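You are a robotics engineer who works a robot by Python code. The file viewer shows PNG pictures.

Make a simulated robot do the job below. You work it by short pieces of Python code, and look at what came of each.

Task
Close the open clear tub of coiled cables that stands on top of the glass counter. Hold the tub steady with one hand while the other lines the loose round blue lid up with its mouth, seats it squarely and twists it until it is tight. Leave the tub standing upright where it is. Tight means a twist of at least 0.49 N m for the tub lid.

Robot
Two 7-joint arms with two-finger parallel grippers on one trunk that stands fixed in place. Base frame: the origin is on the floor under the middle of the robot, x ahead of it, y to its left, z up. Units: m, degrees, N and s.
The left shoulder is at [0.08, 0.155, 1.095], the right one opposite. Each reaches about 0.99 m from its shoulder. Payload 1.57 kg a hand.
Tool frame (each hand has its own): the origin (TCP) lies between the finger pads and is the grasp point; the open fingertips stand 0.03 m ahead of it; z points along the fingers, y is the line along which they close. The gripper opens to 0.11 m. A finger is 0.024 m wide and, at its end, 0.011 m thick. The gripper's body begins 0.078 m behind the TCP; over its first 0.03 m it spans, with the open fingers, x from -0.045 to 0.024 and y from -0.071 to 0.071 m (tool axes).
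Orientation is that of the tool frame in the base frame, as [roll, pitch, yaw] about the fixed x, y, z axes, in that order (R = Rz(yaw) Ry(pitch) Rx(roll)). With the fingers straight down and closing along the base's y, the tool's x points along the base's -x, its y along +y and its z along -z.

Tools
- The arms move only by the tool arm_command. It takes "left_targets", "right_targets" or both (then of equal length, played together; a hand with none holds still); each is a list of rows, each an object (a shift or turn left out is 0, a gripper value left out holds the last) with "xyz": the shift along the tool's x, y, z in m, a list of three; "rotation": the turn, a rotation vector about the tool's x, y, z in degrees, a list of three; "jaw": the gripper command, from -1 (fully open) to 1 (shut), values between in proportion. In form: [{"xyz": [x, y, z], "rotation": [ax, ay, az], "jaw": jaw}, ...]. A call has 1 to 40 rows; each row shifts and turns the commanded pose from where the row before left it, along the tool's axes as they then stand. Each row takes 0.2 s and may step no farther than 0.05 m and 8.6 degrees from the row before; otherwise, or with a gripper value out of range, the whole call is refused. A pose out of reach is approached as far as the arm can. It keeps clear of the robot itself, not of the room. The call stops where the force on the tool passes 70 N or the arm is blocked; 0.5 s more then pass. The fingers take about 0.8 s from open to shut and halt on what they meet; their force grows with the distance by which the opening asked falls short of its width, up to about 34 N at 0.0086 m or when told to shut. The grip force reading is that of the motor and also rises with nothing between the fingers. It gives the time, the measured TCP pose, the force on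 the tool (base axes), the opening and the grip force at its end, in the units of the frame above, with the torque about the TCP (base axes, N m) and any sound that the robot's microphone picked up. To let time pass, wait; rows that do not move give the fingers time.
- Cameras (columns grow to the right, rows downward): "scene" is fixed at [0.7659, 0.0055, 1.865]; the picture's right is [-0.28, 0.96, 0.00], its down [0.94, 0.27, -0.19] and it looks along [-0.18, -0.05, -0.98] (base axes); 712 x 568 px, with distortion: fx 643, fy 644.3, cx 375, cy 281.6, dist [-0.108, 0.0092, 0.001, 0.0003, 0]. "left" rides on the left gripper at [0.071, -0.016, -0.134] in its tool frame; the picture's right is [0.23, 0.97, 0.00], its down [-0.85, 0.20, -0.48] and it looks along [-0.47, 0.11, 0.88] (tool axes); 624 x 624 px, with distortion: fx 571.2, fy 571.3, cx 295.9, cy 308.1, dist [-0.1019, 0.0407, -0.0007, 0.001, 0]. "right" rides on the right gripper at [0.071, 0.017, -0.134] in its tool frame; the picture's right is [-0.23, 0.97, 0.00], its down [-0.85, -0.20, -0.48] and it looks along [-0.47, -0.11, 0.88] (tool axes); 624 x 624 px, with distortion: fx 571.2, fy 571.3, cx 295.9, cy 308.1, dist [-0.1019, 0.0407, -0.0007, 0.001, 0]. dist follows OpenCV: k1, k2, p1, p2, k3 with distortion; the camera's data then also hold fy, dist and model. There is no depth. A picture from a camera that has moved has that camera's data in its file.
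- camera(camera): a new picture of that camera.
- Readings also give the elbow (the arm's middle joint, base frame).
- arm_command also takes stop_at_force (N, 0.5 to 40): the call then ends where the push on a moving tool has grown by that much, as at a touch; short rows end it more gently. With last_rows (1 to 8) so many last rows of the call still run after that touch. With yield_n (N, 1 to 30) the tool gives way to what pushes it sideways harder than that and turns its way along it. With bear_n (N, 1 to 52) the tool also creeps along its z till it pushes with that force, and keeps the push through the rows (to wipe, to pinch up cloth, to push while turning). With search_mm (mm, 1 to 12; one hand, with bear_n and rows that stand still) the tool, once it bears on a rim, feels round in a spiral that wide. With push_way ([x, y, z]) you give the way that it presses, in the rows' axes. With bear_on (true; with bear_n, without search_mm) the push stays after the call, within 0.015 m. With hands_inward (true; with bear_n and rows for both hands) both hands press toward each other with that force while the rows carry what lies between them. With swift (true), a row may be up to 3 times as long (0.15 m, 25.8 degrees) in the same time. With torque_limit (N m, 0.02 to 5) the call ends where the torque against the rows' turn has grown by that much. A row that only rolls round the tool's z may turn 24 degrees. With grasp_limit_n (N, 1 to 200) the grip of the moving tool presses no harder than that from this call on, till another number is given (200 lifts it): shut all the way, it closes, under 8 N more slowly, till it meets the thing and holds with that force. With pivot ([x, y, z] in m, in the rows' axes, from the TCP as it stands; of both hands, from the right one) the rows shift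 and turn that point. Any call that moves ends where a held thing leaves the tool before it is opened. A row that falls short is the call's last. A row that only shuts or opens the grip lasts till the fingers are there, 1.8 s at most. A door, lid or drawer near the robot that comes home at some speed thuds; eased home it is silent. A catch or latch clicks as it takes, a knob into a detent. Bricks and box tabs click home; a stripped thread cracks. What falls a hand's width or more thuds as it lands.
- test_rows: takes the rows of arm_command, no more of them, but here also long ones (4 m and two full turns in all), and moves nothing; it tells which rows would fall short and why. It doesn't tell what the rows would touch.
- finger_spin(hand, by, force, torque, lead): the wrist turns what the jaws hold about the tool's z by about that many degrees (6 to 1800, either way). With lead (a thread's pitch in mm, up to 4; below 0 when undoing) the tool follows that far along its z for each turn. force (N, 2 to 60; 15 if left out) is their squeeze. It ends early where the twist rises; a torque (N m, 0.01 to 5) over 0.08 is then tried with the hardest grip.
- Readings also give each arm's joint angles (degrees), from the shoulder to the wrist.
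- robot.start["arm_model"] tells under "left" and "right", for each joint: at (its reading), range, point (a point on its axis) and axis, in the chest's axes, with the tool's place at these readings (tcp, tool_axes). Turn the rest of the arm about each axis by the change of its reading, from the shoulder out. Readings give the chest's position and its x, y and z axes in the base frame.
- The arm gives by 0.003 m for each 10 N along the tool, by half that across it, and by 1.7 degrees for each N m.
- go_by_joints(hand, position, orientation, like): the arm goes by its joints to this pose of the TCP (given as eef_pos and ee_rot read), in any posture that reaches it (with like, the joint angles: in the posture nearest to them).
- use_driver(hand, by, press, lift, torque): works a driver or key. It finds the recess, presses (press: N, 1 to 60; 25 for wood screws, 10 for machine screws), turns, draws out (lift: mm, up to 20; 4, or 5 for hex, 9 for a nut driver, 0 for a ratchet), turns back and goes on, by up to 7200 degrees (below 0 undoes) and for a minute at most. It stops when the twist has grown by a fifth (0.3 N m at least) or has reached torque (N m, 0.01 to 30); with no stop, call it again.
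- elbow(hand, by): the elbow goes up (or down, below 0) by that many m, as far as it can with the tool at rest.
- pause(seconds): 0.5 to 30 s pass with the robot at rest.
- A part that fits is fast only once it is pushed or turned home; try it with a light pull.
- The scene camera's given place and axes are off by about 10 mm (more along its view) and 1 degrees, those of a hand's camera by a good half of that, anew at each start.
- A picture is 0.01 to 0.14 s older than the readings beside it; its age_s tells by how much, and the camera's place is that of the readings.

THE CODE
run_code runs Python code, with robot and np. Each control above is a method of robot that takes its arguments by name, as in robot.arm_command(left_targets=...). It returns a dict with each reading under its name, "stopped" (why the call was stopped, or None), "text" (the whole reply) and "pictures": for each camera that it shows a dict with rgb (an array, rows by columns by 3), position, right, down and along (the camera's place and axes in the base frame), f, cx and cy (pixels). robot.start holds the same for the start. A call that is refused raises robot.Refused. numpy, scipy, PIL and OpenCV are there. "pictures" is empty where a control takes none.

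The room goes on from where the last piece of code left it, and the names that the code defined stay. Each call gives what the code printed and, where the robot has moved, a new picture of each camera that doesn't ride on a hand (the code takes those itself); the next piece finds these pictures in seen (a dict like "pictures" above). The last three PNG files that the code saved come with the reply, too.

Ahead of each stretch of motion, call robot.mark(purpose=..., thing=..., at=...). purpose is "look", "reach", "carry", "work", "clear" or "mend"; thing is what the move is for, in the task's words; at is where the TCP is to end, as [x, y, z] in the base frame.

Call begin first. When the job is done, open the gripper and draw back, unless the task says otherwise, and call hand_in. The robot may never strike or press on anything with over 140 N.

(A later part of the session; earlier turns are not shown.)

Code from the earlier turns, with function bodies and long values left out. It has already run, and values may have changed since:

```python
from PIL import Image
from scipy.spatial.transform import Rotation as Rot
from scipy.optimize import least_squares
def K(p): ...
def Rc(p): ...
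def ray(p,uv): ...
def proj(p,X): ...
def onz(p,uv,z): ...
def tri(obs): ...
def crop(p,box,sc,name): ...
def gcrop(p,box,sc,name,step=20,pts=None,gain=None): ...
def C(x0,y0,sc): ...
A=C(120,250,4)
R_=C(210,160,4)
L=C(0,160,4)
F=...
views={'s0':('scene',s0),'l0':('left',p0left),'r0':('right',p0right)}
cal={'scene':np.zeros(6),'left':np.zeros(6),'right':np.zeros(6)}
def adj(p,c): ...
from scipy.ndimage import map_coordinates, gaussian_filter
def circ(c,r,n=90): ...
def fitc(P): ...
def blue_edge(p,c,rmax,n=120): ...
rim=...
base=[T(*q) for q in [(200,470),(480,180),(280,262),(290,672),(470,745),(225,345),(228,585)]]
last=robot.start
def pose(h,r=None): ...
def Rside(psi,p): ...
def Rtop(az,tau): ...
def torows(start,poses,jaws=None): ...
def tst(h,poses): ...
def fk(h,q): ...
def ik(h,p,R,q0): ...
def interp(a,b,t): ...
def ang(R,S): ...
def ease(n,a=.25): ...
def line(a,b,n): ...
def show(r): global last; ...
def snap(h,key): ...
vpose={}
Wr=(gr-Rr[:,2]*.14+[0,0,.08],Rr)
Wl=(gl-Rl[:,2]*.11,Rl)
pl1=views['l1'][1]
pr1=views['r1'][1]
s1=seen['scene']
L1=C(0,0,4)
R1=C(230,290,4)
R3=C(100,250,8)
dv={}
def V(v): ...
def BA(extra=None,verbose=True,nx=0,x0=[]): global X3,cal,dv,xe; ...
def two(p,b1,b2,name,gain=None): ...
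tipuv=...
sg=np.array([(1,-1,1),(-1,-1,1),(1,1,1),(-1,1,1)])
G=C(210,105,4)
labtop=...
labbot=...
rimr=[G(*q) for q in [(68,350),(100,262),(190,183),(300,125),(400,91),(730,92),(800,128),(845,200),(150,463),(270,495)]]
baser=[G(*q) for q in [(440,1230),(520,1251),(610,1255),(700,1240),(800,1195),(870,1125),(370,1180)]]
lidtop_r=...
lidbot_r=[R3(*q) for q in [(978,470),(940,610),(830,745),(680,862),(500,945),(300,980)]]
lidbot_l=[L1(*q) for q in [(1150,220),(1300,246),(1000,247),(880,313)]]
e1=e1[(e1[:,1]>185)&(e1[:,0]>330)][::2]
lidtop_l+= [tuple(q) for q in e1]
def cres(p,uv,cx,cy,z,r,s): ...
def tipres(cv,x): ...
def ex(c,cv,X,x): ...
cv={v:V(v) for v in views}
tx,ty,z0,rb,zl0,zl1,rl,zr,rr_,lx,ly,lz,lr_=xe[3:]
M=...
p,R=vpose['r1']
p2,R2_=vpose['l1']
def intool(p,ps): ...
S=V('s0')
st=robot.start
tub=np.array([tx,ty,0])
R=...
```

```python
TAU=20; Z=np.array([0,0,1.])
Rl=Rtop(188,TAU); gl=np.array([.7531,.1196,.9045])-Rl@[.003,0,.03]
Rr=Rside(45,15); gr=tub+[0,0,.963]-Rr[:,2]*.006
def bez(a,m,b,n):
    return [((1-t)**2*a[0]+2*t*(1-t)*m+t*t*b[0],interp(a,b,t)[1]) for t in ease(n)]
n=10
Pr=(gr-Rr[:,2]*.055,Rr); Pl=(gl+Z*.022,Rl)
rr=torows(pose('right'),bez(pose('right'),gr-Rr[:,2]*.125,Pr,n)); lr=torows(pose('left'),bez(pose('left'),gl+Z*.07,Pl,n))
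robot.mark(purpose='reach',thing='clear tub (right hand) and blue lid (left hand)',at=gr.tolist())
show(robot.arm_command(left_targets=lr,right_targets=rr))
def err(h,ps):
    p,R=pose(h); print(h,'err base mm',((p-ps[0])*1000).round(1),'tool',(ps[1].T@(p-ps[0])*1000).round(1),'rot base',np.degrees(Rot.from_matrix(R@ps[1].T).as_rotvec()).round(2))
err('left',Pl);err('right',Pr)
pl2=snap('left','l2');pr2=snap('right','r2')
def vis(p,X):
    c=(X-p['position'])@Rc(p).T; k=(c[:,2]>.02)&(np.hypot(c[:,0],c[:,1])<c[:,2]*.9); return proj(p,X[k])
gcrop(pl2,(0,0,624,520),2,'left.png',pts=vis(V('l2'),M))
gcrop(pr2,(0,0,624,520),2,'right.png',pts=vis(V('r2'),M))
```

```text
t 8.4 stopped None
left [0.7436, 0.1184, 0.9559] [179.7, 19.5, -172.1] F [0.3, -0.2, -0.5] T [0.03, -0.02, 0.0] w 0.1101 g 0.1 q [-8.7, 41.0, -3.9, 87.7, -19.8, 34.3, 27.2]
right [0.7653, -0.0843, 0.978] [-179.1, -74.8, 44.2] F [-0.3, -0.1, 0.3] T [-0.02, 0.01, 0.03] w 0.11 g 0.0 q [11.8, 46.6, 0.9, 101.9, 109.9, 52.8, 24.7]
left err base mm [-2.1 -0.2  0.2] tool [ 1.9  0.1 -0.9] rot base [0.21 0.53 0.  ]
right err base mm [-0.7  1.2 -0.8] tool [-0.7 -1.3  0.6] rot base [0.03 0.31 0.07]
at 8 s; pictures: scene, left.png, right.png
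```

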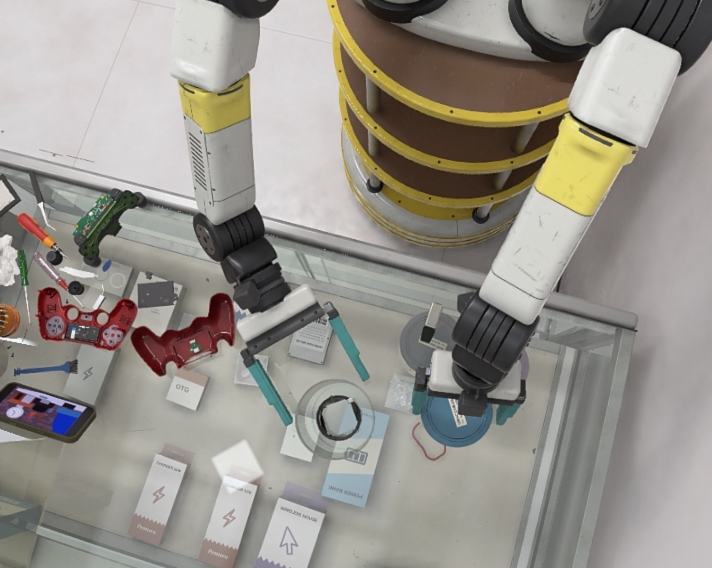

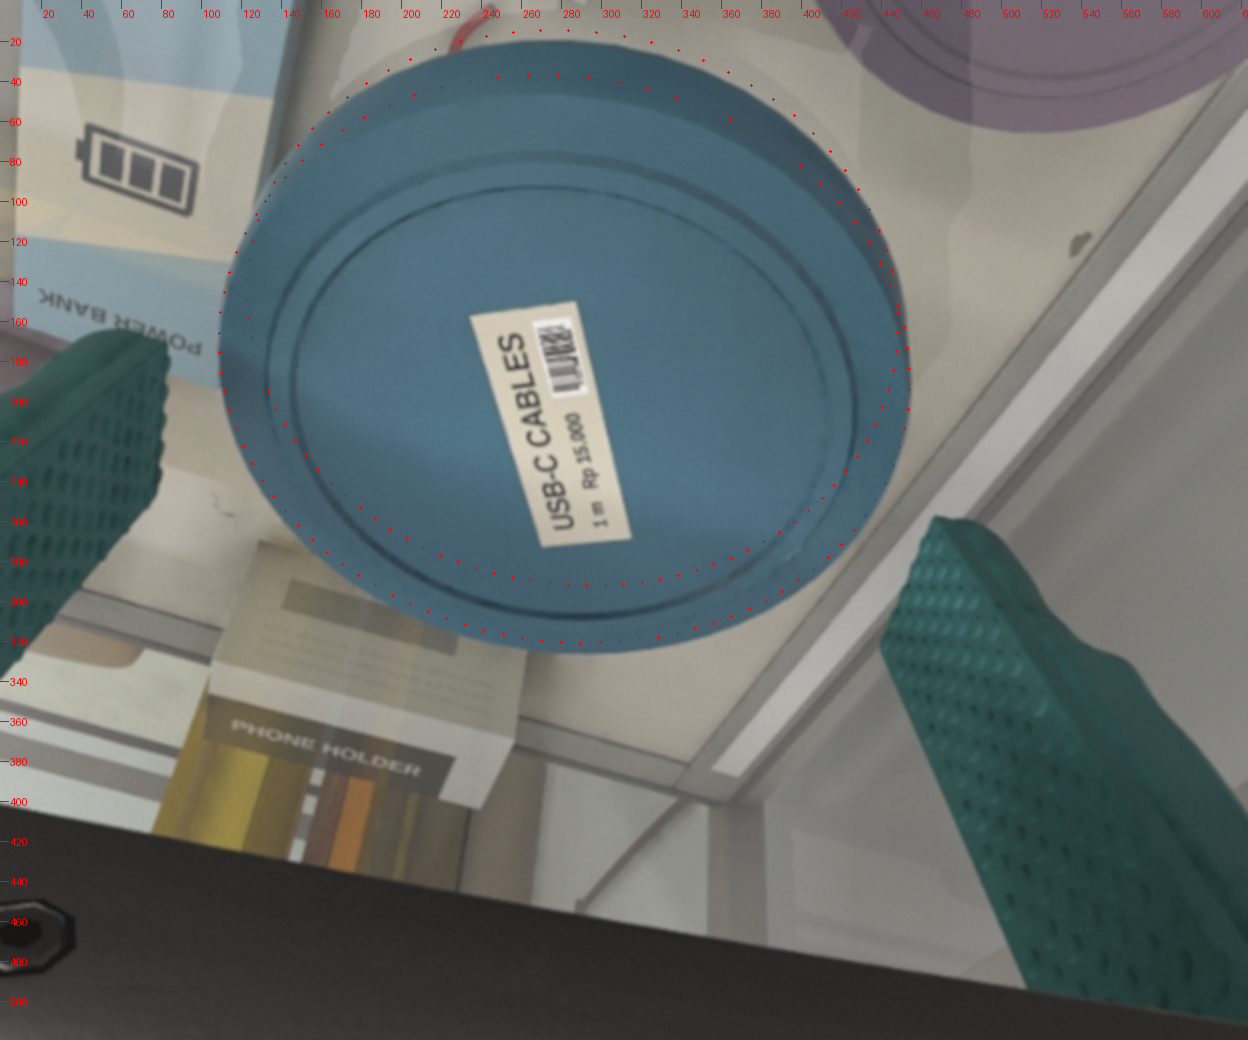

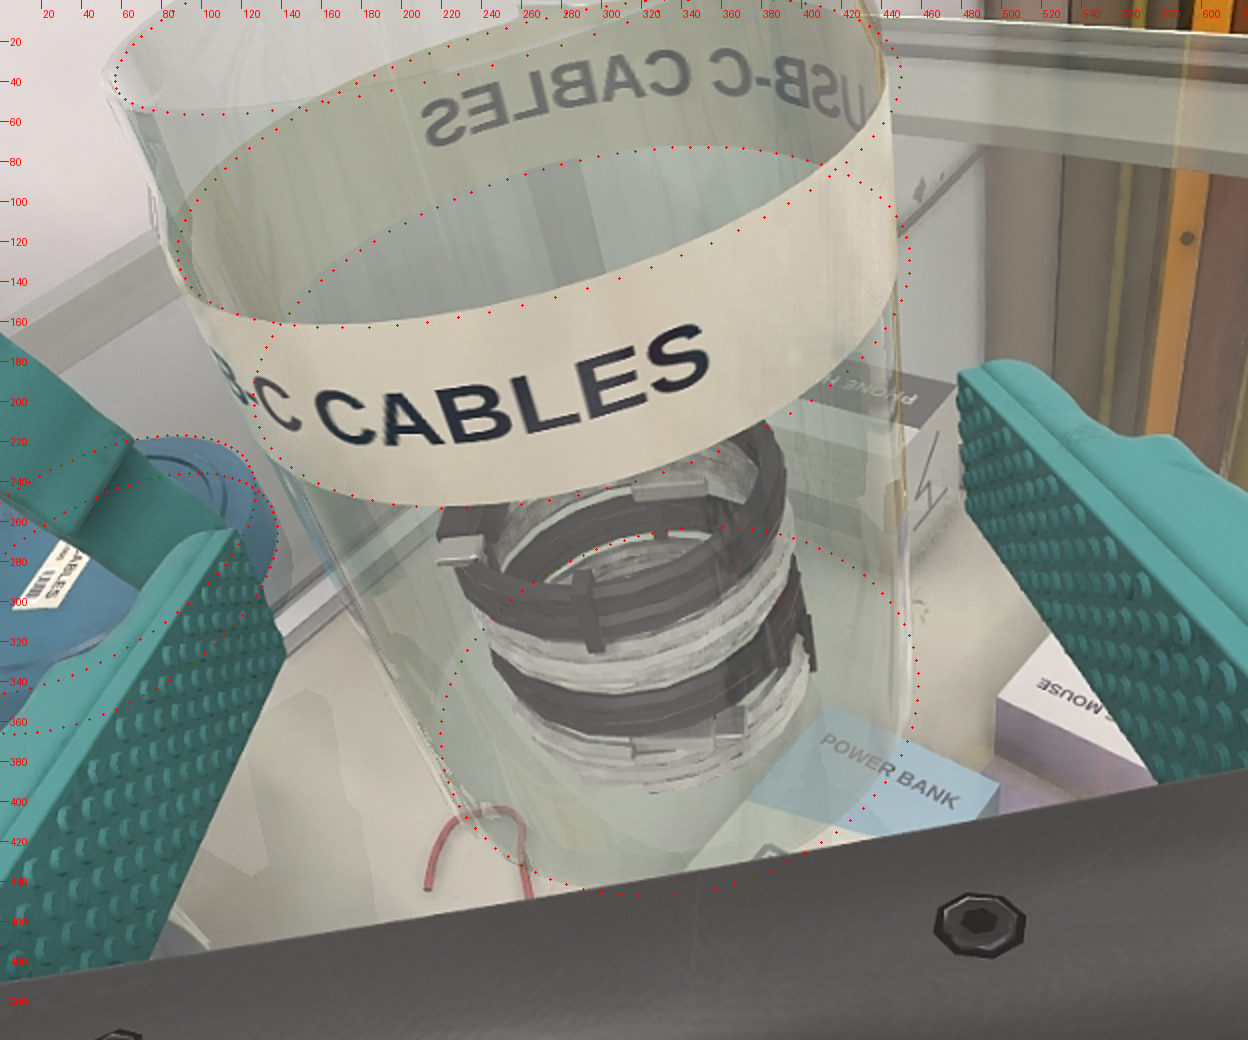

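```python
H=C(0,0,2)
for n,q in {'b1':(470,316),'b2':(576,301),'b3':(632,539),'b4':(542,547),'bat':(142,173),'sp3':(1080,244),'wire':(494,5),'sp4':(229,515)}.items(): F[n]['l2']=H(*q)
for n,q in {'b1':(54,608),'pbr':(829,704),'pbl':(998,783),'mtr':(997,696),'wire2':(428,889),'sp4':(922,602)}.items(): F[n]['r2']=H(*q)
F['knot']={'r1':(586,17.5),'r2':H(1187,239)}
tipuv['l2']=tipuv['l1'];tipuv['r2']=tipuv['r1']
def refine(p,cam,Xs,w=9,sign=0,ch=None):
    # strongest edge along the normal of a projected closed curve
    a=gaussian_filter(p['rgb'].astype(float),(0.8,0.8,0)); uv=proj(cam,Xs); t=np.roll(uv,-1,0)-np.roll(uv,1,0); t/=np.linalg.norm(t,axis=1,keepdims=True); nn=np.c_[t[:,1],-t[:,0]]
    s=np.arange(-w,w+.01,.25); out=[]
    for u,n_ in zip(uv,nn):
        P=u+s[:,None]*n_; g=np.array([map_coordinates(a[...,k],[P[:,1],P[:,0]],order=1,mode='nearest') for k in range(3)])
        d=np.linalg.norm(gaussian_filter(np.gradient(g,axis=1),(0,2)),axis=0); out.append(P[np.argmax(d)])
    return np.array(out)
labtop2=[H(*q) for q in [(230,314),(330,324),(450,313),(580,282),(700,237),(800,176),(870,112),(200,188),(300,112),(420,54),(540,14),(167,245)]]
labbot2=[H(*q) for q in [(320,487),(430,507),(550,495),(660,468),(760,423),(840,364),(885,303),(720,147),(600,158),(470,195),(350,256),(800,156)]]
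lidtop_l2=[H(*q) for q in [(219,365),(250,490),(350,591),(470,641),(590,654),(720,635),(830,566),(895,465),(540,93),(420,113),(680,115),(790,180),(320,168)]]
lidbot_l2=[H(*q) for q in [(550,40),(430,60),(680,61),(790,126),(330,119),(865,211)]]
import inspect
src_sig=[.001,.15]
def ex(c,cv,X,x):
    r=tipres2(c,x)
    tx,ty,z0,rb,zl0,zl1,rl,zr,rr_,lx,ly,lz,lr_=x[3:]
    r+=[cres(cv['r1'],labtop,tx,ty,zl1,rl,.0005),cres(cv['r1'],labbot,tx,ty,zl0,rl,.0005),cres(cv['r1'],rimr,tx,ty,zr,rr_,.0008),cres(cv['r1'],baser,tx,ty,z0,rb,.001),
        cres(cv['s0'],rim,tx,ty,zl1,rl,.001),cres(cv['s0'],base,tx,ty,z0,rb,.0015),
        cres(cv['r1'],lidtop_r,lx,ly,lz,lr_,.0006),cres(cv['r1'],lidbot_r,lx,ly,z0,lr_,.0006),cres(cv['l1'],lidtop_l,lx,ly,lz,lr_,.0004),cres(cv['l1'],lidbot_l,lx,ly,z0,lr_,.0004),
        cres(cv['r2'],labtop2,tx,ty,zl1,rl,.0004),cres(cv['r2'],labbot2,tx,ty,zl0,rl,.0004),cres(cv['l2'],lidtop_l2,lx,ly,lz,lr_,.0004),cres(cv['l2'],lidbot_l2,lx,ly,z0,lr_,.0004)]
    return np.concatenate(r)
def tipres2(c,x):
    r=[(x[:3]-[.012,.0555,.03])/[.001,.0005,.0007]]
    for v in ['l1','r1']:
        p,R=vpose[v]; k,pp=views[v]; r.append(((proj(adj(pp,c[k]),p+(sg*x[:3])@R.T)-tipuv[v])/1.).ravel())
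    return r
def BA(extra=None,verbose=True,nx=0,x0=[],sv=(.001,.15)):
    global cal,X3,dv,xe
    names=[n for n in F if len(F[n])>1]
    X0=np.array([tri([(V(v),np.array(uv)) for v,uv in F[n].items()])[0] for n in names])
    cams=['scene','left','right']; hv=[v for v in views if views[v][0]!='scene']
    sig=np.r_[[.008,.008,.014],[np.radians(.8)]*3,[.004,.004,.008],[np.radians(.45)]*3,[.004,.004,.008],[np.radians(.45)]*3,([sv[0]]*3+[np.radians(sv[1])]*3)*len(hv)]
    m=len(sig)
    idx={v:[i for i,n in enumerate(names) if v in F[n]] for v in views}
    uvs={v:np.array([F[names[i]][v] for i in idx[v]]) for v in views}
    def res(x):
        c={k:x[6*i:6*i+6] for i,k in enumerate(cams+hv)}; X=x[m+nx:].reshape(-1,3)
        r=[x[:m]/sig]; cv={v:adj(p,c[k]+c.get(v,0)) for v,(k,p) in views.items()}
        for v in views:
            if idx[v]: r.append(((proj(cv[v],X[idx[v]])-uvs[v])/.5).ravel())
        if extra: r.append(extra(c,cv,dict(zip(names,X)),x[m:m+nx]))
        return np.concatenate(r)
    o=least_squares(res,np.r_[np.concatenate([cal[k] for k in cams]),np.zeros(6*len(hv)),x0,X0.ravel()],loss='soft_l1',f_scale=2,x_scale=0.01)
    cal={k:o.x[6*i:6*i+6] for i,k in enumerate(cams)}; X3=dict(zip(names,o.x[m+nx:].reshape(-1,3))); xe=o.x[m:m+nx]
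    dv={k:o.x[18+6*i:24+6*i] for i,k in enumerate(hv)}
    cov=np.linalg.inv(o.jac.T@o.jac); sd=np.sqrt(np.diag(cov)); print('cost',o.cost,len(o.fun)-len(o.x))
    for i,k in enumerate(cams): print(k,cal[k][:3]*1000,np.degrees(cal[k][3:]),'sd',sd[6*i:6*i+3]*1000)
    for k in hv: print(k,(dv[k][:3]*1000).round(1),np.degrees(dv[k][3:]).round(2))
    if nx: print('extra',xe,'sd',(sd[m:m+nx]*1000).round(1))
    for i,n in enumerate(names):
        if verbose is True or n in verbose: print(n,X3[n],{v:np.round(proj(V(v),X3[n])[0]-uv,1).tolist() for v,uv in F[n].items()})
    return o
o=BA(ex,['b1','b2','b3','b4','knot','pbr','bat'],16,xe)
def truepose(v):
    # hand pose implied by the per-view correction
    k,p=views[v]; a=adj(p,cal[k]); b=V(v); D=Rc(b).T@Rc(a); t,R=vpose[v]
    return b['position']+D@(t-a['position']),D@R
tx,ty,z0,rb,zl0,zl1,rl,zr,rr_,lx,ly,lz,lr_=xe[3:]
for v in ['l1','r1','l2','r2']:
    t,R=truepose(v); print(v,(t-vpose[v][0])*1000,np.degrees(Rot.from_matrix(R@vpose[v][1].T).as_rotvec()))
    q=intool(views[v][1],vpose[v]); print('  cam in tool',q['position'],q['along'])
t,R=truepose('l2'); print('lid in tool',R.T@([lx,ly,z0+.0045]-t))
t,R=truepose('r2'); print('tub in tool',R.T@([tx,ty,.963]-t))
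```

```text
cost 300.2485690095731 263
scene [-4.1835 12.3707 -8.4669] [-0.43   -0.0902 -0.9886] sd [2.1619 2.8878 2.4333]
left [ 5.5336  4.4867 13.333 ] [-0.0954 -0.3903  0.185 ] sd [0.4888 0.4951 1.3051]
right [-0.5368  1.3719  4.5401] [-0.0312  0.0243  0.0532] sd [0.4803 0.4682 1.3787]
l0 [-0.  -0.2  0.5] [ 0.01 -0.02 -0.01]
r0 [0.  0.1 0.1] [-0.01 -0.1   0.1 ]
l1 [-0.3  0.8 -0.5] [-0.04 -0.08 -0.07]
r1 [-1.7 -0.8  0.5] [ 0.03 -0.11 -0.12]
l2 [ 0.6 -1.6 -0. ] [-0.04  0.07 -0.1 ]
r2 [ 1.7  0.1 -0.8] [-0.06  0.31 -0.02]
extra [ 0.0117  0.0557  0.0302  0.8073 -0.0434  0.9009  0.0514  0.9942  1.0214
  0.0524  1.0456  0.0496  0.7522  0.1194  0.9162  0.0518] sd [0.2 0.4 0.6 1.1 0.9 1.2 0.5 1.1 1.1 0.2 1.1 0.4 1.  0.8 1.2 0.2]
bat [ 0.8701 -0.0075  0.704 ] {'s0': [-0.0, 0.2], 'r0': [0.2, 0.2], 'l0': [0.5, 0.2], 'l1': [0.0, 0.1], 'l2': [-0.2, -0.3]}
b1 [0.7371 0.1013 0.9169] {'s0': [0.0, -0.2], 'l0': [-0.0, 0.1], 'l1': [0.3, -0.5], 'r1': [-0.8, -0.0], 'l2': [-0.2, -0.2], 'r2': [0.8, -1.2]}
b2 [0.7295 0.1142 0.9163] {'s0': [-0.0, 0.1], 'l0': [-0.1, 0.0], 'l1': [0.1, -0.0], 'l2': [-0.0, -0.0]}
b3 [0.7678 0.1382 0.9164] {'s0': [-0.2, -0.1], 'l0': [-0.1, -0.1], 'l1': [-0.2, 0.1], 'r1': [0.1, 0.4], 'l2': [0.2, 0.2]}
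b4 [0.7761 0.1253 0.9161] {'s0': [-0.4, -0.0], 'l0': [-0.1, -0.5], 'l1': [0.0, -0.2], 'r1': [0.1, 0.1], 'l2': [0.1, 0.3]}
pbr [0.9513 0.0294 0.7039] {'s0': [0.1, -0.1], 'l1': [0.0, 0.0], 'r1': [-0.2, -0.2], 'r2': [0.3, 0.1]}
knot [ 0.274  -0.3475  1.3245] {'r1': [1.0, 0.3], 'r2': [-45.6, -0.5]}
l1 [ 0.1769 -0.0342  0.8291] [0.0893 0.075  0.0098]
  cam in tool [ 0.0722 -0.0173 -0.1326] [-0.4633  0.1105  0.8794]
r1 [-0.2492  1.519   0.4297] [-0.0378  0.057  -0.1519]
  cam in tool [ 0.0725  0.0165 -0.1334] [-0.4664 -0.1096  0.8779]
l2 [-1.2229 -0.0528 -1.2489] [ 0.0138  0.0355 -0.1172]
  cam in tool [ 0.0698 -0.0171 -0.1343] [-0.4681  0.1089  0.8769]
r2 [ 0.2931 -1.0799  0.4093] [0.2417 0.0743 0.1935]
  cam in tool [ 0.0724  0.0159 -0.1333] [-0.4659 -0.1072  0.8783]
lid in tool [ 0.0071 -0.0006  0.0497]
tub in tool [0.0005 0.0002 0.0611]
at 8 s; pictures: none, as the robot has not moved
```

```python
r=robot.camera(camera='left'); show(r); q=intool(r['pictures']['left'],pose('left')); print(q['position'],q['along'],r['pictures']['left']['position'],pl2['position'])
r=robot.camera(camera='right'); show(r); q=intool(r['pictures']['right'],pose('right')); print(q['position'],q['along'],r['pictures']['right']['position'],pr2['position'])
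q=intool(p0left,pose('left',st));print(q['position'],q['along'])
q=intool(p0right,pose('right',st));print(q['position'],q['along'])
err('left',Pl);err('right',Pr)
```

```text
Traceback (most recent call last):
  File "code15", line 2, in <module>
    r=robot.camera(camera='left'); show(r); q=intool(r['pictures']['left'],pose('left')); print(q['position'],q['along'],r['pictures']['left']['position'],pl2['position'])
                                   ~~~~^^^
  File "code8", line 10, in show
    print('t',r['time_s'],'stopped',r['stopped'])
              ~^^^^^^^^^^
KeyError: 'time_s'
at 8 s; pictures: none, as the robot has not moved
```

```python
print(r.keys(), r['text'])
last={}
for h,v in [('left','l2'),('right','r2')]:
    last[h+'_eef_pos']=vpose[v][0]; last[h+'_ee_rot']=Rot.from_matrix(vpose[v][1]).as_euler('xyz',degrees=True)
for h,pp in [('left',pl2),('right',pr2)]:
    r=robot.camera(camera=h); print(r['pictures'][h]['position'],pp['position'],r['pictures'][h]['along'],pp['along'])
q=intool(p0left,pose('left',st));print(q['position'],q['along'],q['right'])
q=intool(p0right,pose('right',st));print(q['position'],q['along'],q['right'])
r=robot.test_rows(left_targets=[{'xyz':[0,0,0]}]); print({k:v for k,v in r.items() if k!='pictures'})
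```

```text
dict_keys(['stopped', 'text', 'taken', 'pictures']) taken
[0.6365 0.0856 1.0591] [0.6365 0.0856 1.0591] [ 0.7112  0.2133 -0.6698] [ 0.7112  0.2133 -0.6698]
[ 0.6994 -0.1735  1.0828] [ 0.6994 -0.1735  1.0828] [ 0.4345  0.5913 -0.6794] [ 0.4345  0.5913 -0.6794]
[ 0.0711 -0.0179 -0.134 ] [-0.4662  0.1084  0.878 ] [0.2275 0.9737 0.0006]
[ 0.0707  0.0168 -0.134 ] [-0.4668 -0.1097  0.8775] [-0.2269  0.9739  0.001 ]
{'stopped': None, 'text': 'every row is in reach', 'every row is in reach': ''}
at 8 s; pictures: scene
```

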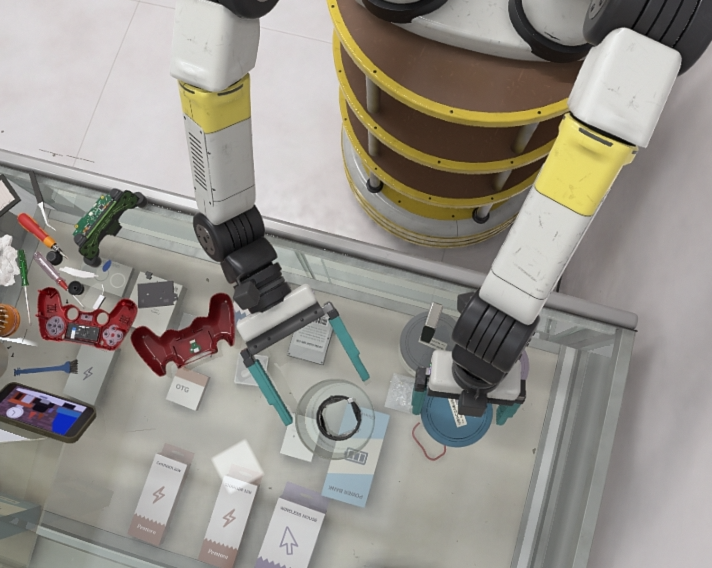

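```python
del F['knot']
vpose['l0']=pose('left',st);vpose['r0']=pose('right',st)
NOM={'left':dict(position=np.array([.071,-.0165,-.134]),right=np.array([.227,.9739,0]),along=np.array([-.466,.1087,.878])),
     'right':dict(position=np.array([.071,.0165,-.134]),right=np.array([-.227,.9739,0]),along=np.array([-.466,-.1087,.878]))}
for k in NOM: NOM[k]['down']=np.cross(NOM[k]['along'],NOM[k]['right'])
def fuse(v):
    k,p=views[v]; N=NOM[k]; R2=Rc(p).T@Rc(N); t2=p['position']-R2@N['position']
    t,R=interp(vpose[v],(t2,R2),.5); print(v,'cam-implied minus reading',((t2-vpose[v][0])*1000).round(1),round(ang(R2,vpose[v][1]),2))
    q=dict(p); q['position']=t+R@N['position']; q['right'],q['down'],q['along']=Rc(N)@R.T
    views[v]=(k,q); vpose[v]=(t,R)
for v in ['l0','r0','l1','r1','l2','r2']: fuse(v)
o=BA(ex,['b1','b3'],16,xe,sv=(.0007,.12))
tx,ty,z0,rb,zl0,zl1,rl,zr,rr_,lx,ly,lz,lr_=xe[3:]
for v,cmd in [('l1',Wl),('r1',Wr),('l2',Pl),('r2',Pr)]:
    t,R=truepose(v); print(v,'true-aim',((t-cmd[0])*1000).round(1),np.degrees(Rot.from_matrix(R@cmd[1].T).as_rotvec()).round(2))
t,R=truepose('l2'); print('lid in tool',R.T@([lx,ly,z0+.0045]-t))
t,R=truepose('r2'); print('tub in tool',R.T@([tx,ty,.963]-t))
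```

```text
l0 cam-implied minus reading [-0.1 -1.4 -0. ] 0.05
r0 cam-implied minus reading [0.4 0.2 0.1] 0.09
l1 cam-implied minus reading [-1.  -0.6 -2.1] 0.21
r1 cam-implied minus reading [0.5 0.8 1.3] 0.06
l2 cam-implied minus reading [ 1.3 -0.3  0.9] 0.14
r2 cam-implied minus reading [0.5 1.  1.2] 0.1
cost 104.29937791028945 262
scene [-3.9224 10.7623 -9.7449] [-0.4087 -0.067  -0.976 ] sd [2.0581 2.6886 2.1556]
left [ 5.4737  2.8081 12.5373] [-0.122  -0.4049  0.2064] sd [0.4335 0.4546 1.2223]
right [-1.0737  0.514   3.1003] [-0.049   0.0325  0.0538] sd [0.4038 0.4506 1.2898]
l0 [-0.2  0.   0.2] [0.05 0.02 0.02]
r0 [-0.   0.2  0. ] [ 0.06 -0.07  0.1 ]
l1 [-0.2  0.7 -0.4] [-0.07 -0.13 -0.07]
r1 [-0.5 -0.1  0.2] [0.08 0.03 0.01]
l2 [ 0.5 -0.1  0. ] [ 0.05  0.07 -0.04]
r2 [ 0.4  0.8 -0.2] [-0.06  0.06 -0.16]
extra [ 0.0117  0.0558  0.0293  0.8064 -0.0439  0.9005  0.0513  0.9945  1.0217
  0.0524  1.0459  0.0497  0.7512  0.1193  0.9159  0.0519] sd [0.2 0.4 0.7 0.8 0.7 1.  0.5 1.  0.9 0.2 1.  0.4 0.8 0.6 0.9 0.2]
b1 [0.7361 0.1012 0.9167] {'s0': [0.0, -0.1], 'l0': [-0.0, 0.2], 'l1': [0.3, -0.3], 'r1': [-0.8, -0.3], 'l2': [-0.2, -0.0], 'r2': [0.5, -0.1]}
b3 [0.7667 0.138  0.9163] {'s0': [-0.2, -0.1], 'l0': [-0.1, -0.1], 'l1': [-0.2, 0.1], 'r1': [0.1, 0.3], 'l2': [0.2, 0.2]}
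l1 true-aim [ 0.1 -1.4  0.4] [ 0.06  0.1  -0.16]
r1 true-aim [ 0.  -0.2  1.1] [ 0.11 -0.2  -0.12]
l2 true-aim [-1.6 -0.   0.6] [ 0.22  0.41 -0.06]
r2 true-aim [-0.7  1.2 -0.6] [ 0.14  0.34 -0.03]
lid in tool [ 0.0105 -0.0005  0.0507]
tub in tool [0.0004 0.0006 0.0597]
at 8 s; pictures: none, as the robot has not moved
```

```python
gl=np.array([lx,ly,z0+.0045])-Rl@[.003,0,.03]
gr=np.array([tx,ty,.963])-Rr[:,2]*.006
n=8
a=truepose('l2');b=truepose('r2')
lr=torows(a,line(a,(gl,Rl),n)); rr=torows(b,line(b,(gr,Rr),n))
robot.mark(purpose='reach',thing='clear tub (right hand) and blue lid (left hand)',at=gr.tolist())
show(robot.arm_command(left_targets=lr,right_targets=rr,stop_at_force=6))
err('left',(gl,Rl));err('right',(gr,Rr))
pl3=snap('left','l3');pr3=snap('right','r3');fuse('l3');fuse('r3')
M=np.r_[circ((tx,ty,z0),rb),circ((tx,ty,zl0),rl),circ((tx,ty,zl1),rl),circ((tx,ty,zr),rr_),circ((lx,ly,lz),lr_),circ((lx,ly,z0),lr_)]
gcrop(pl3,(0,0,624,520),2,'left.png',pts=vis(V('l3'),M))
gcrop(pr3,(0,0,624,520),2,'right.png',pts=vis(V('r3'),M))
```

```text
t 11.2 stopped None
left [0.7433, 0.1207, 0.9338] [-179.6, 20.3, -171.6] F [0.3, -0.2, -1.4] T [-0.01, 0.0, -0.02] w 0.1101 g 0.1 q [-8.7, 42.5, -4.7, 89.4, -20.0, 30.2, 28.3]
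right [0.8007, -0.0485, 0.9649] [178.6, -74.9, 46.2] F [0.3, 0.4, -0.2] T [0.01, 0.0, 0.01] w 0.11 g 0.0 q [7.8, 51.3, 1.0, 95.1, 112.6, 50.0, 25.4]
left err base mm [-0.6  2.5 -0.5] tool [0.4 2.5 0.4] rot base [-0.33 -0.35  0.26]
right err base mm [-1.6 -0.5  0.3] tool [-0.1 -0.7 -1.5] rot base [-0.33 -0.19 -0.15]
l3 cam-implied minus reading [ 1.2 -1.8 -0.3] 0.1
r3 cam-implied minus reading [0.7 0.  2.1] 0.16
at 11 s; pictures: scene, left.png, right.png
```

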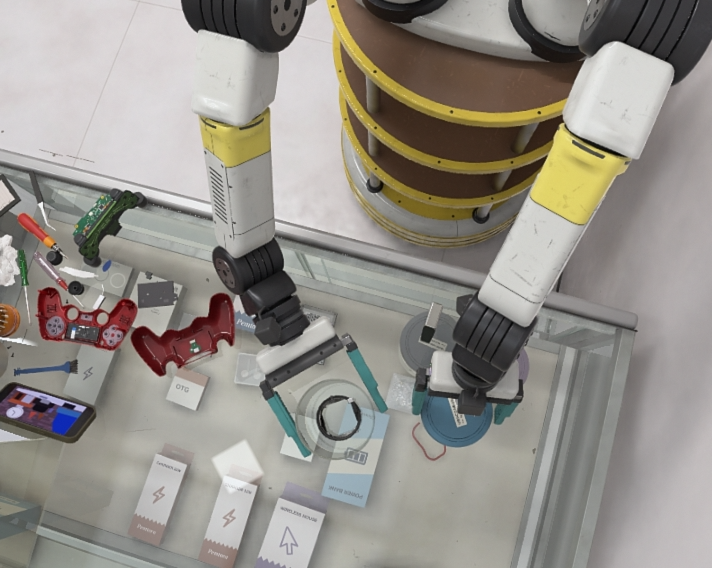

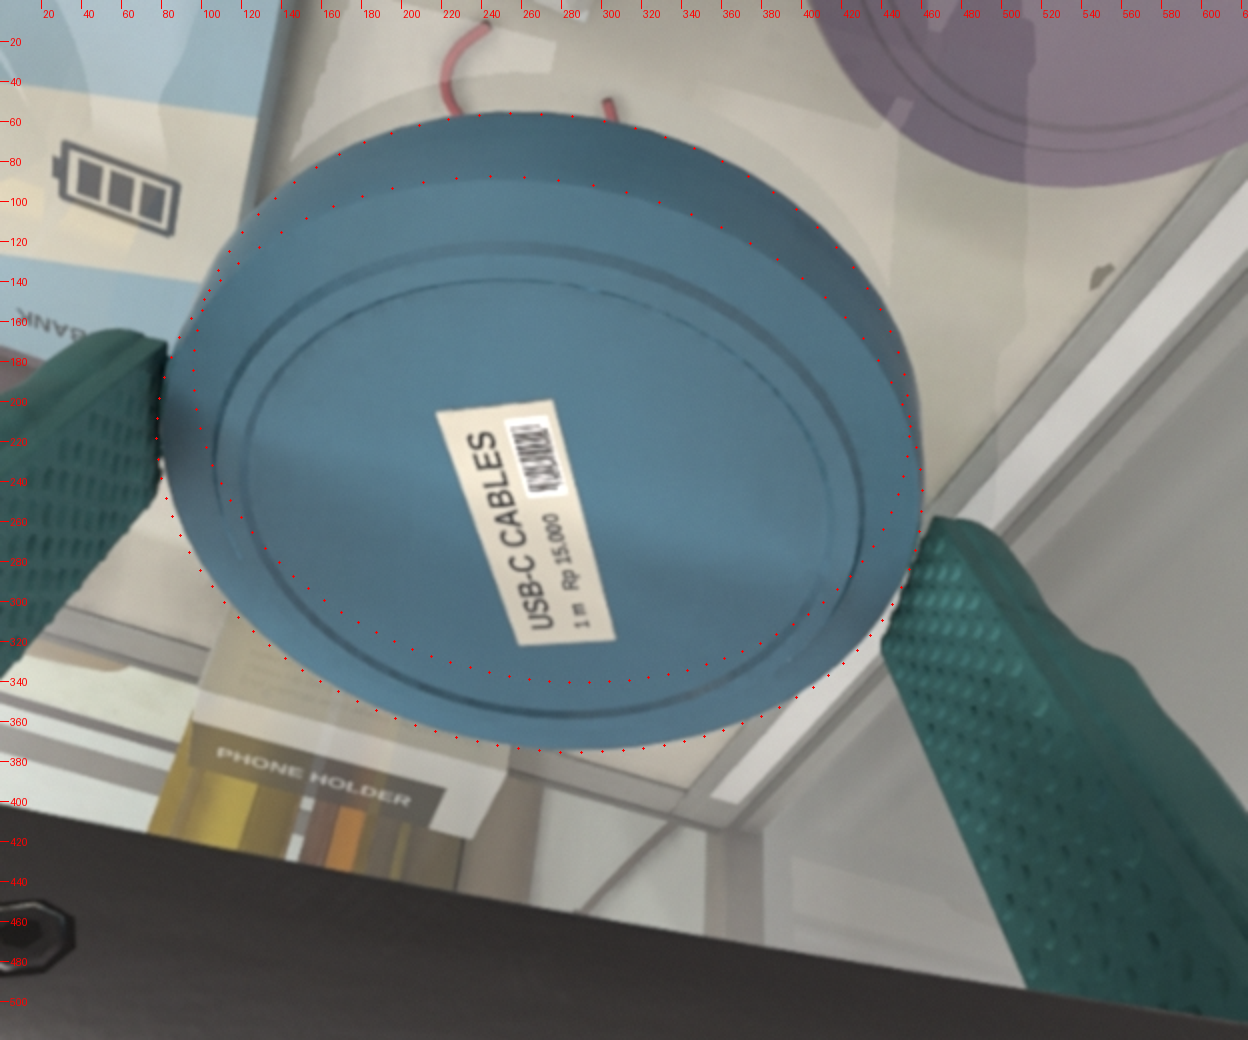

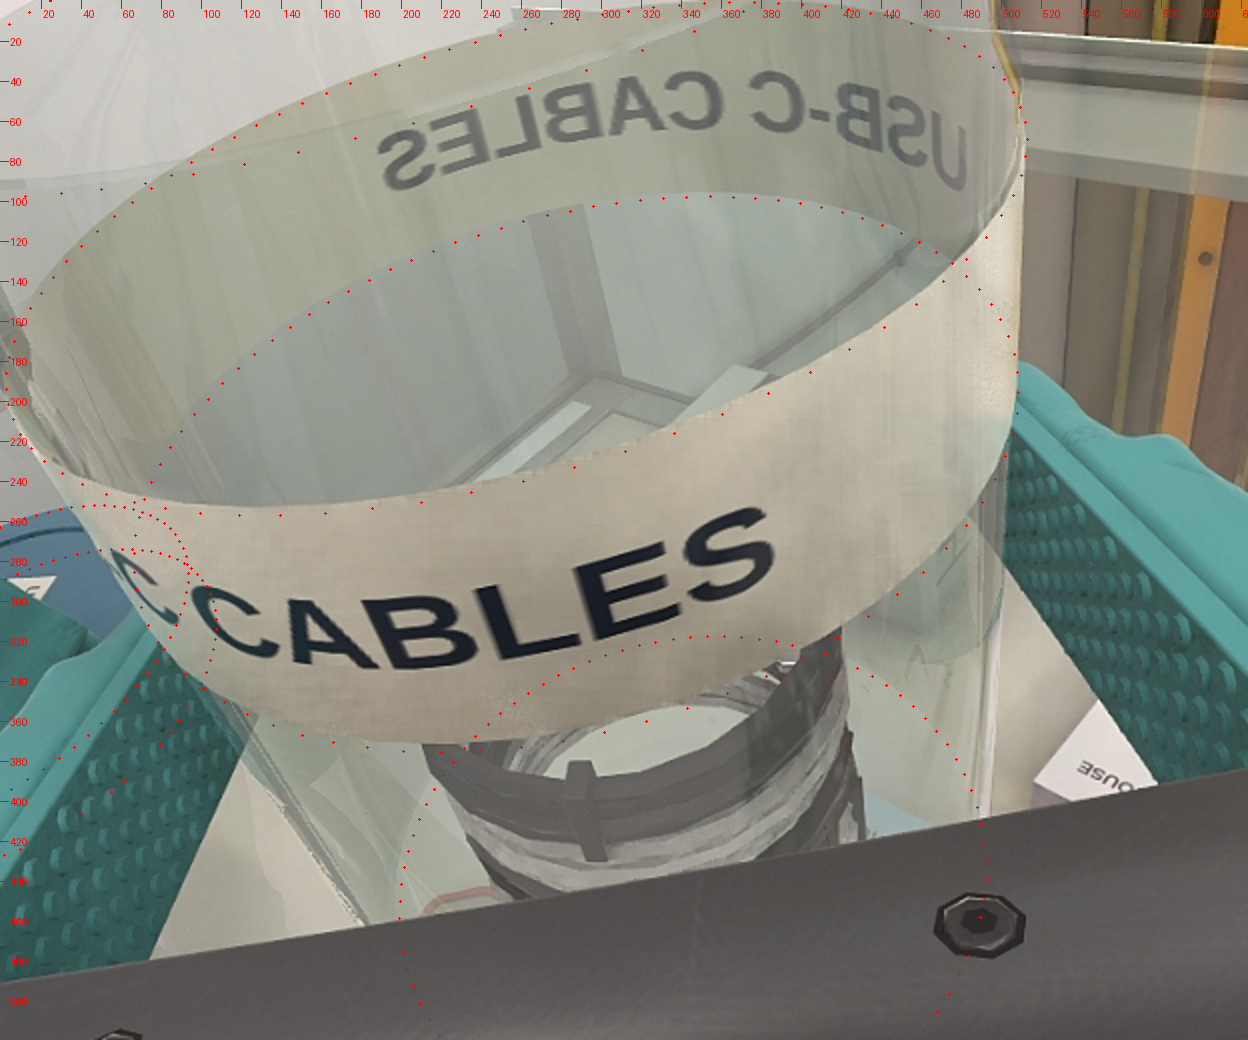

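```python
robot.mark(purpose='reach',thing='grip the clear tub (right hand) and the blue lid (left hand)',at=gr.tolist())
show(robot.arm_command(left_targets=[{'jaw':1}],right_targets=[{'jaw':1}],grasp_limit_n=24))
print(last['text'][-400:])
err('left',(gl,Rl));err('right',(gr,Rr))
pl4=snap('left','l4');pr4=snap('right','r4');fuse('l4');fuse('r4')
gcrop(pl4,(0,0,624,520),2,'left.png',pts=vis(V('l4'),M))
gcrop(pr4,(0,0,624,520),2,'right.png',pts=vis(V('r4'),M))
```

```text
t 11.9 stopped None
left [0.7434, 0.1203, 0.934] [-179.4, 20.3, -171.5] F [0.5, 0.2, 0.0] T [-0.03, 0.01, 0.03] w 0.1051 g 22.9 q [-8.6, 42.5, -4.6, 89.2, -19.9, 30.4, 28.2]
right [0.8006, -0.048, 0.9651] [178.9, -75.0, 46.0] F [0.4, -1.0, -0.1] T [0.0, -0.03, -0.02] w 0.1018 g 19.3 q [7.8, 51.3, 1.1, 95.1, 112.6, 49.9, 25.4]
ight_gripper_width: 0.1018
right_grasp_force: 19.3
right_joint angles: [7.8, 51.3, 1.1, 95.1, 112.6, 49.9, 25.4]
right_elbow: [0.4067, -0.2338, 1.3005]
left joints allow a turn about the tool's z of: [230.0, -200.0]
right joints allow a turn about the tool's z of: [150.0, -250.0]
chest position: [0.0857, -0.0013, 1.0946]
chest axes: [[1.0, 0.0, -0.0041], [0.0, 1.0, 0.0003], [0.0041, -0.0003, 1.0]]
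left err base mm [-0.5  2.1 -0.3] tool [0.3 2.1 0.2] rot base [-0.51 -0.38  0.29]
right err base mm [-1.7 -0.   0.5] tool [ 0.2 -1.2 -1.3] rot base [-0.2  -0.2  -0.06]
l4 cam-implied minus reading [ 1.3 -1.7 -0.3] 0.14
r4 cam-implied minus reading [0.7 0.  2.1] 0.25
at 12 s; pictures: scene, left.png, right.png
```

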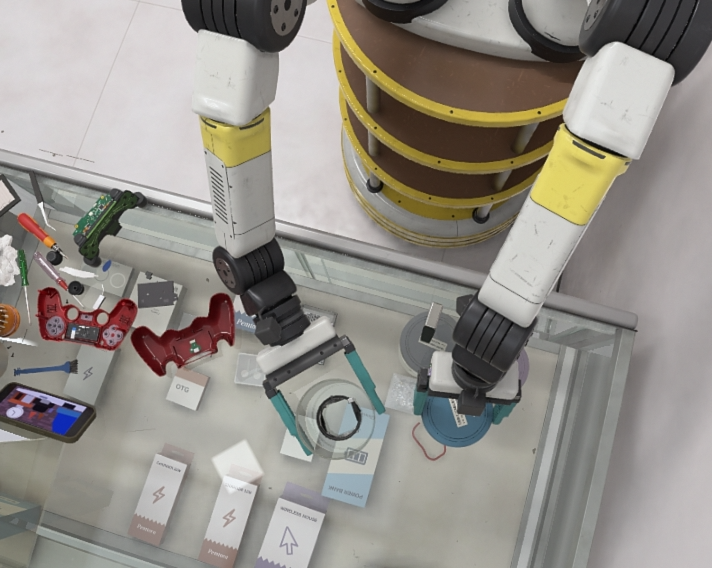

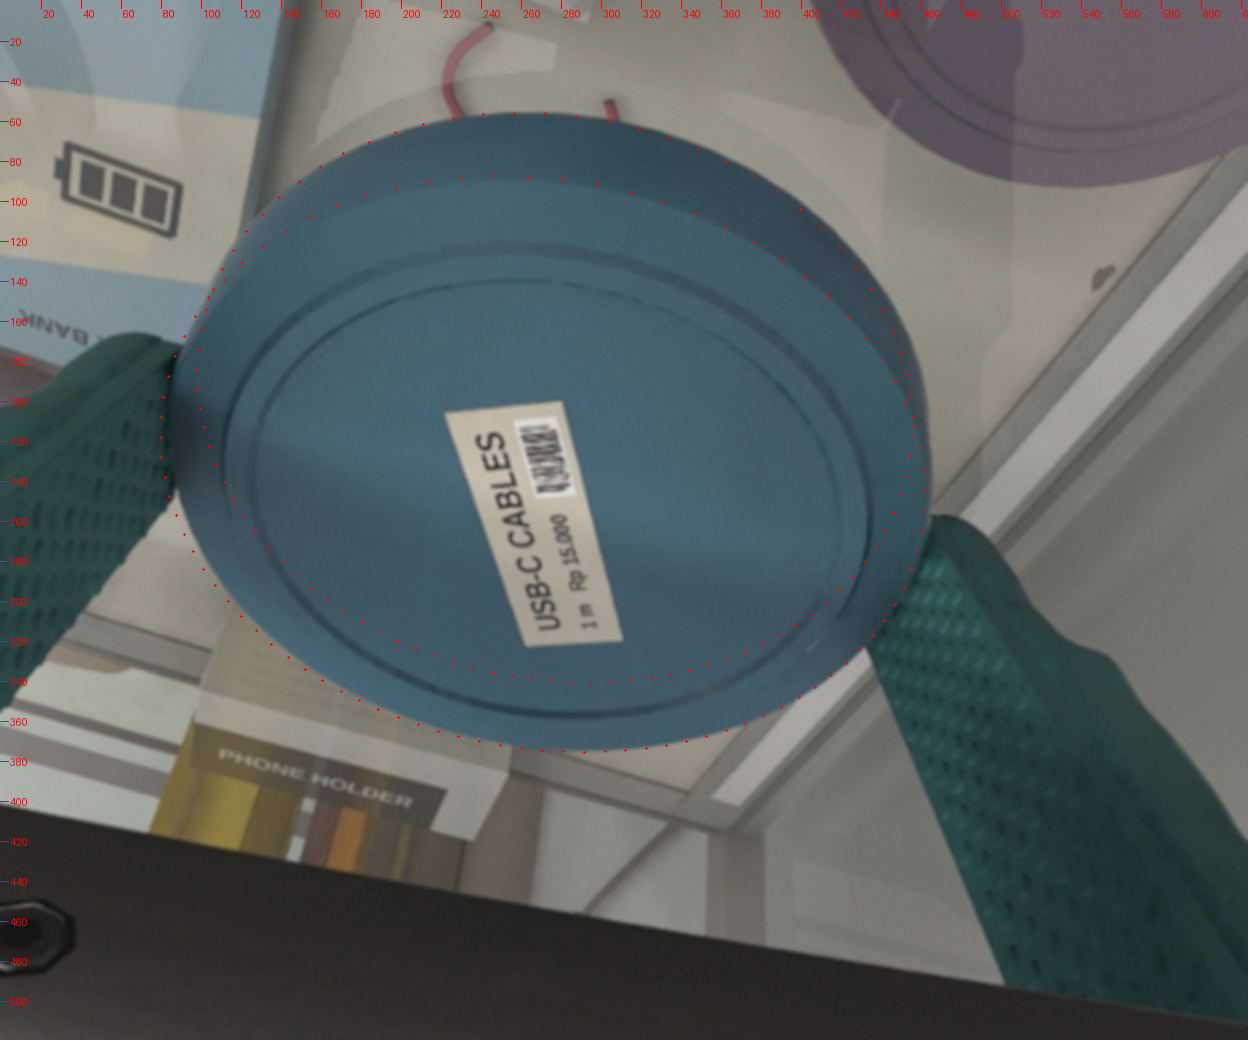

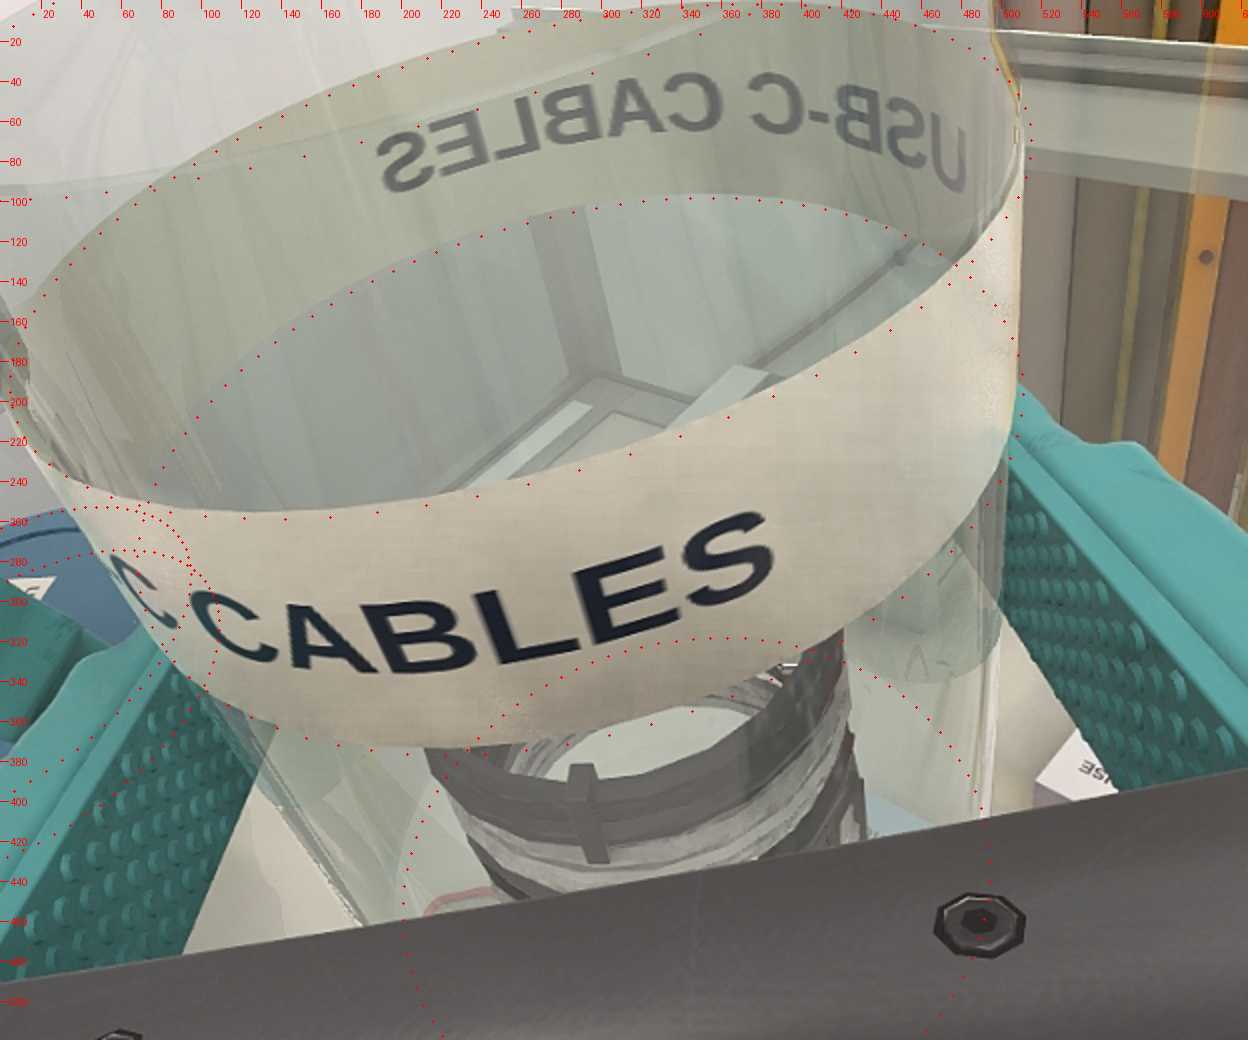

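```python
def camtool(h,p):
    q=dict(p); q.update(NOM[h]); return adj(q,cal[h])
# lid (bottom centre, axis) in the left tool frame
t4,R4=vpose['l4']; ax_t=R4.T@Z
lab4=np.array([H(*q) for q in [(444,412),(562,401),(624,641),(526,647)]])
Pw=onz(V('l4'),lab4,.9164); off=np.array([lx,ly])-np.mean([X3[k][:2] for k in ['b1','b2','b3','b4']],0)
c_t=R4.T@(np.r_[Pw.mean(0)[:2]+off,z0]-t4); print('lid in tool',c_t,ax_t,off)
def Rz(d): return Rot.from_euler('z',d,degrees=True).as_matrix()
def lidpose(c,az): R=Rz(az-188.4)@R4; return (np.array(c)-R@c_t,R)
c0=t4+R4@c_t; c3=np.array([tx,ty,zr+.010])
c1=c0+[0,0,.17]; c2=np.array([*(c3[:2]*.55+c0[:2]*.45),zr+.075])
n=16; ps=[]
for t in ease(n):
    c=(1-t)**3*c0+3*t*(1-t)**2*c1+3*t*t*(1-t)*c2+t**3*c3; ps.append(lidpose(c,188.4+(214-188.4)*t**1.5)); print(round(np.hypot(*(c-c3)[:2]),3),round(c[2]-zr,3),end=' | ')
lr=torows((t4,R4),ps); tt=robot.test_rows(left_targets=lr)['text']; print(tt)
```

```text
lid in tool [ 0.0051 -0.0004  0.0336] [-0.3468 -0.0086 -0.9379] [-0.0004 -0.0004]
0.173 -0.14 | 0.172 -0.125 | 0.17 -0.101 | 0.165 -0.07 | 0.157 -0.04 | 0.145 -0.015 | 0.131 0.005 | 0.116 0.02 | 0.098 0.031 | 0.079 0.036 | 0.06 0.037 | 0.04 0.033 | 0.022 0.025 | 0.01 0.018 | 0.002 0.012 | 0.0 0.01 | every row is in reach
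at 12 s; pictures: scene
```

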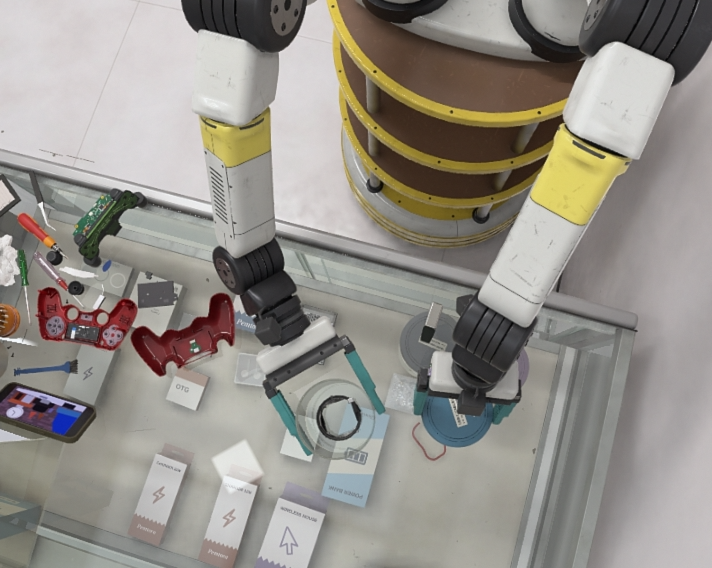

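```python
c1=c0+[0,0,.19]; ps=[]
for t in ease(n):
    c=(1-t)**3*c0+3*t*(1-t)**2*c1+3*t*t*(1-t)*c2+t**3*c3; ps.append(lidpose(c,188.4+(214-188.4)*t**1.5))
lr=torows((t4,R4),ps); tt=robot.test_rows(left_targets=lr)['text']; print(tt)
assert 'every row' in tt
robot.mark(purpose='carry',thing='blue lid to the mouth of the tub',at=ps[-1][0].tolist())
show(robot.arm_command(left_targets=lr)); err('left',ps[-1])
pl5=snap('left','l5');pr5=snap('right','r5');fuse('l5');fuse('r5')
t,R=vpose['l5']; c=t+R@c_t; print('lid',c,R@ax_t)
Mt=np.r_[circ((tx,ty,z0),rb),circ((tx,ty,zl0),rl),circ((tx,ty,zl1),rl),circ((tx,ty,zr),rr_)]
M=np.r_[Mt,circ(c,lr_),circ(c+Z*(lz-z0),lr_)]
gcrop(pl5,(0,0,624,520),2,'left.png',pts=vis(V('l5'),M))
gcrop(pr5,(0,0,624,520),2,'right.png',pts=vis(V('r5'),M))
```

```text
every row is in reach
t 16.0 stopped None
left [0.7997, -0.0471, 1.0882] [-179.5, 20.4, -146.1] F [0.1, 0.2, -0.1] T [0.0, -0.02, 0.0] w 0.1051 g 22.6 q [-26.8, 57.5, -10.3, 38.6, -16.7, 75.6, 57.3]
right [0.8007, -0.0485, 0.9651] [178.9, -75.0, 46.0] F [-0.2, -0.3, 0.7] T [-0.02, -0.02, -0.01] w 0.1018 g 20.2 q [7.8, 51.3, 1.1, 95.1, 112.6, 49.8, 25.4]
left err base mm [-0.6  0.1 -1.1] tool [0.8 0.4 0.8] rot base [ 0.08 -0.08 -0.16]
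l5 cam-implied minus reading [ 0.5 -1.7  0.8] 0.11
r5 cam-implied minus reading [0.7 0.2 2. ] 0.26
lid [ 0.8061 -0.0446  1.0553] [-0.001  -0.0023  1.    ]
at 16 s; pictures: scene, left.png, right.png
```

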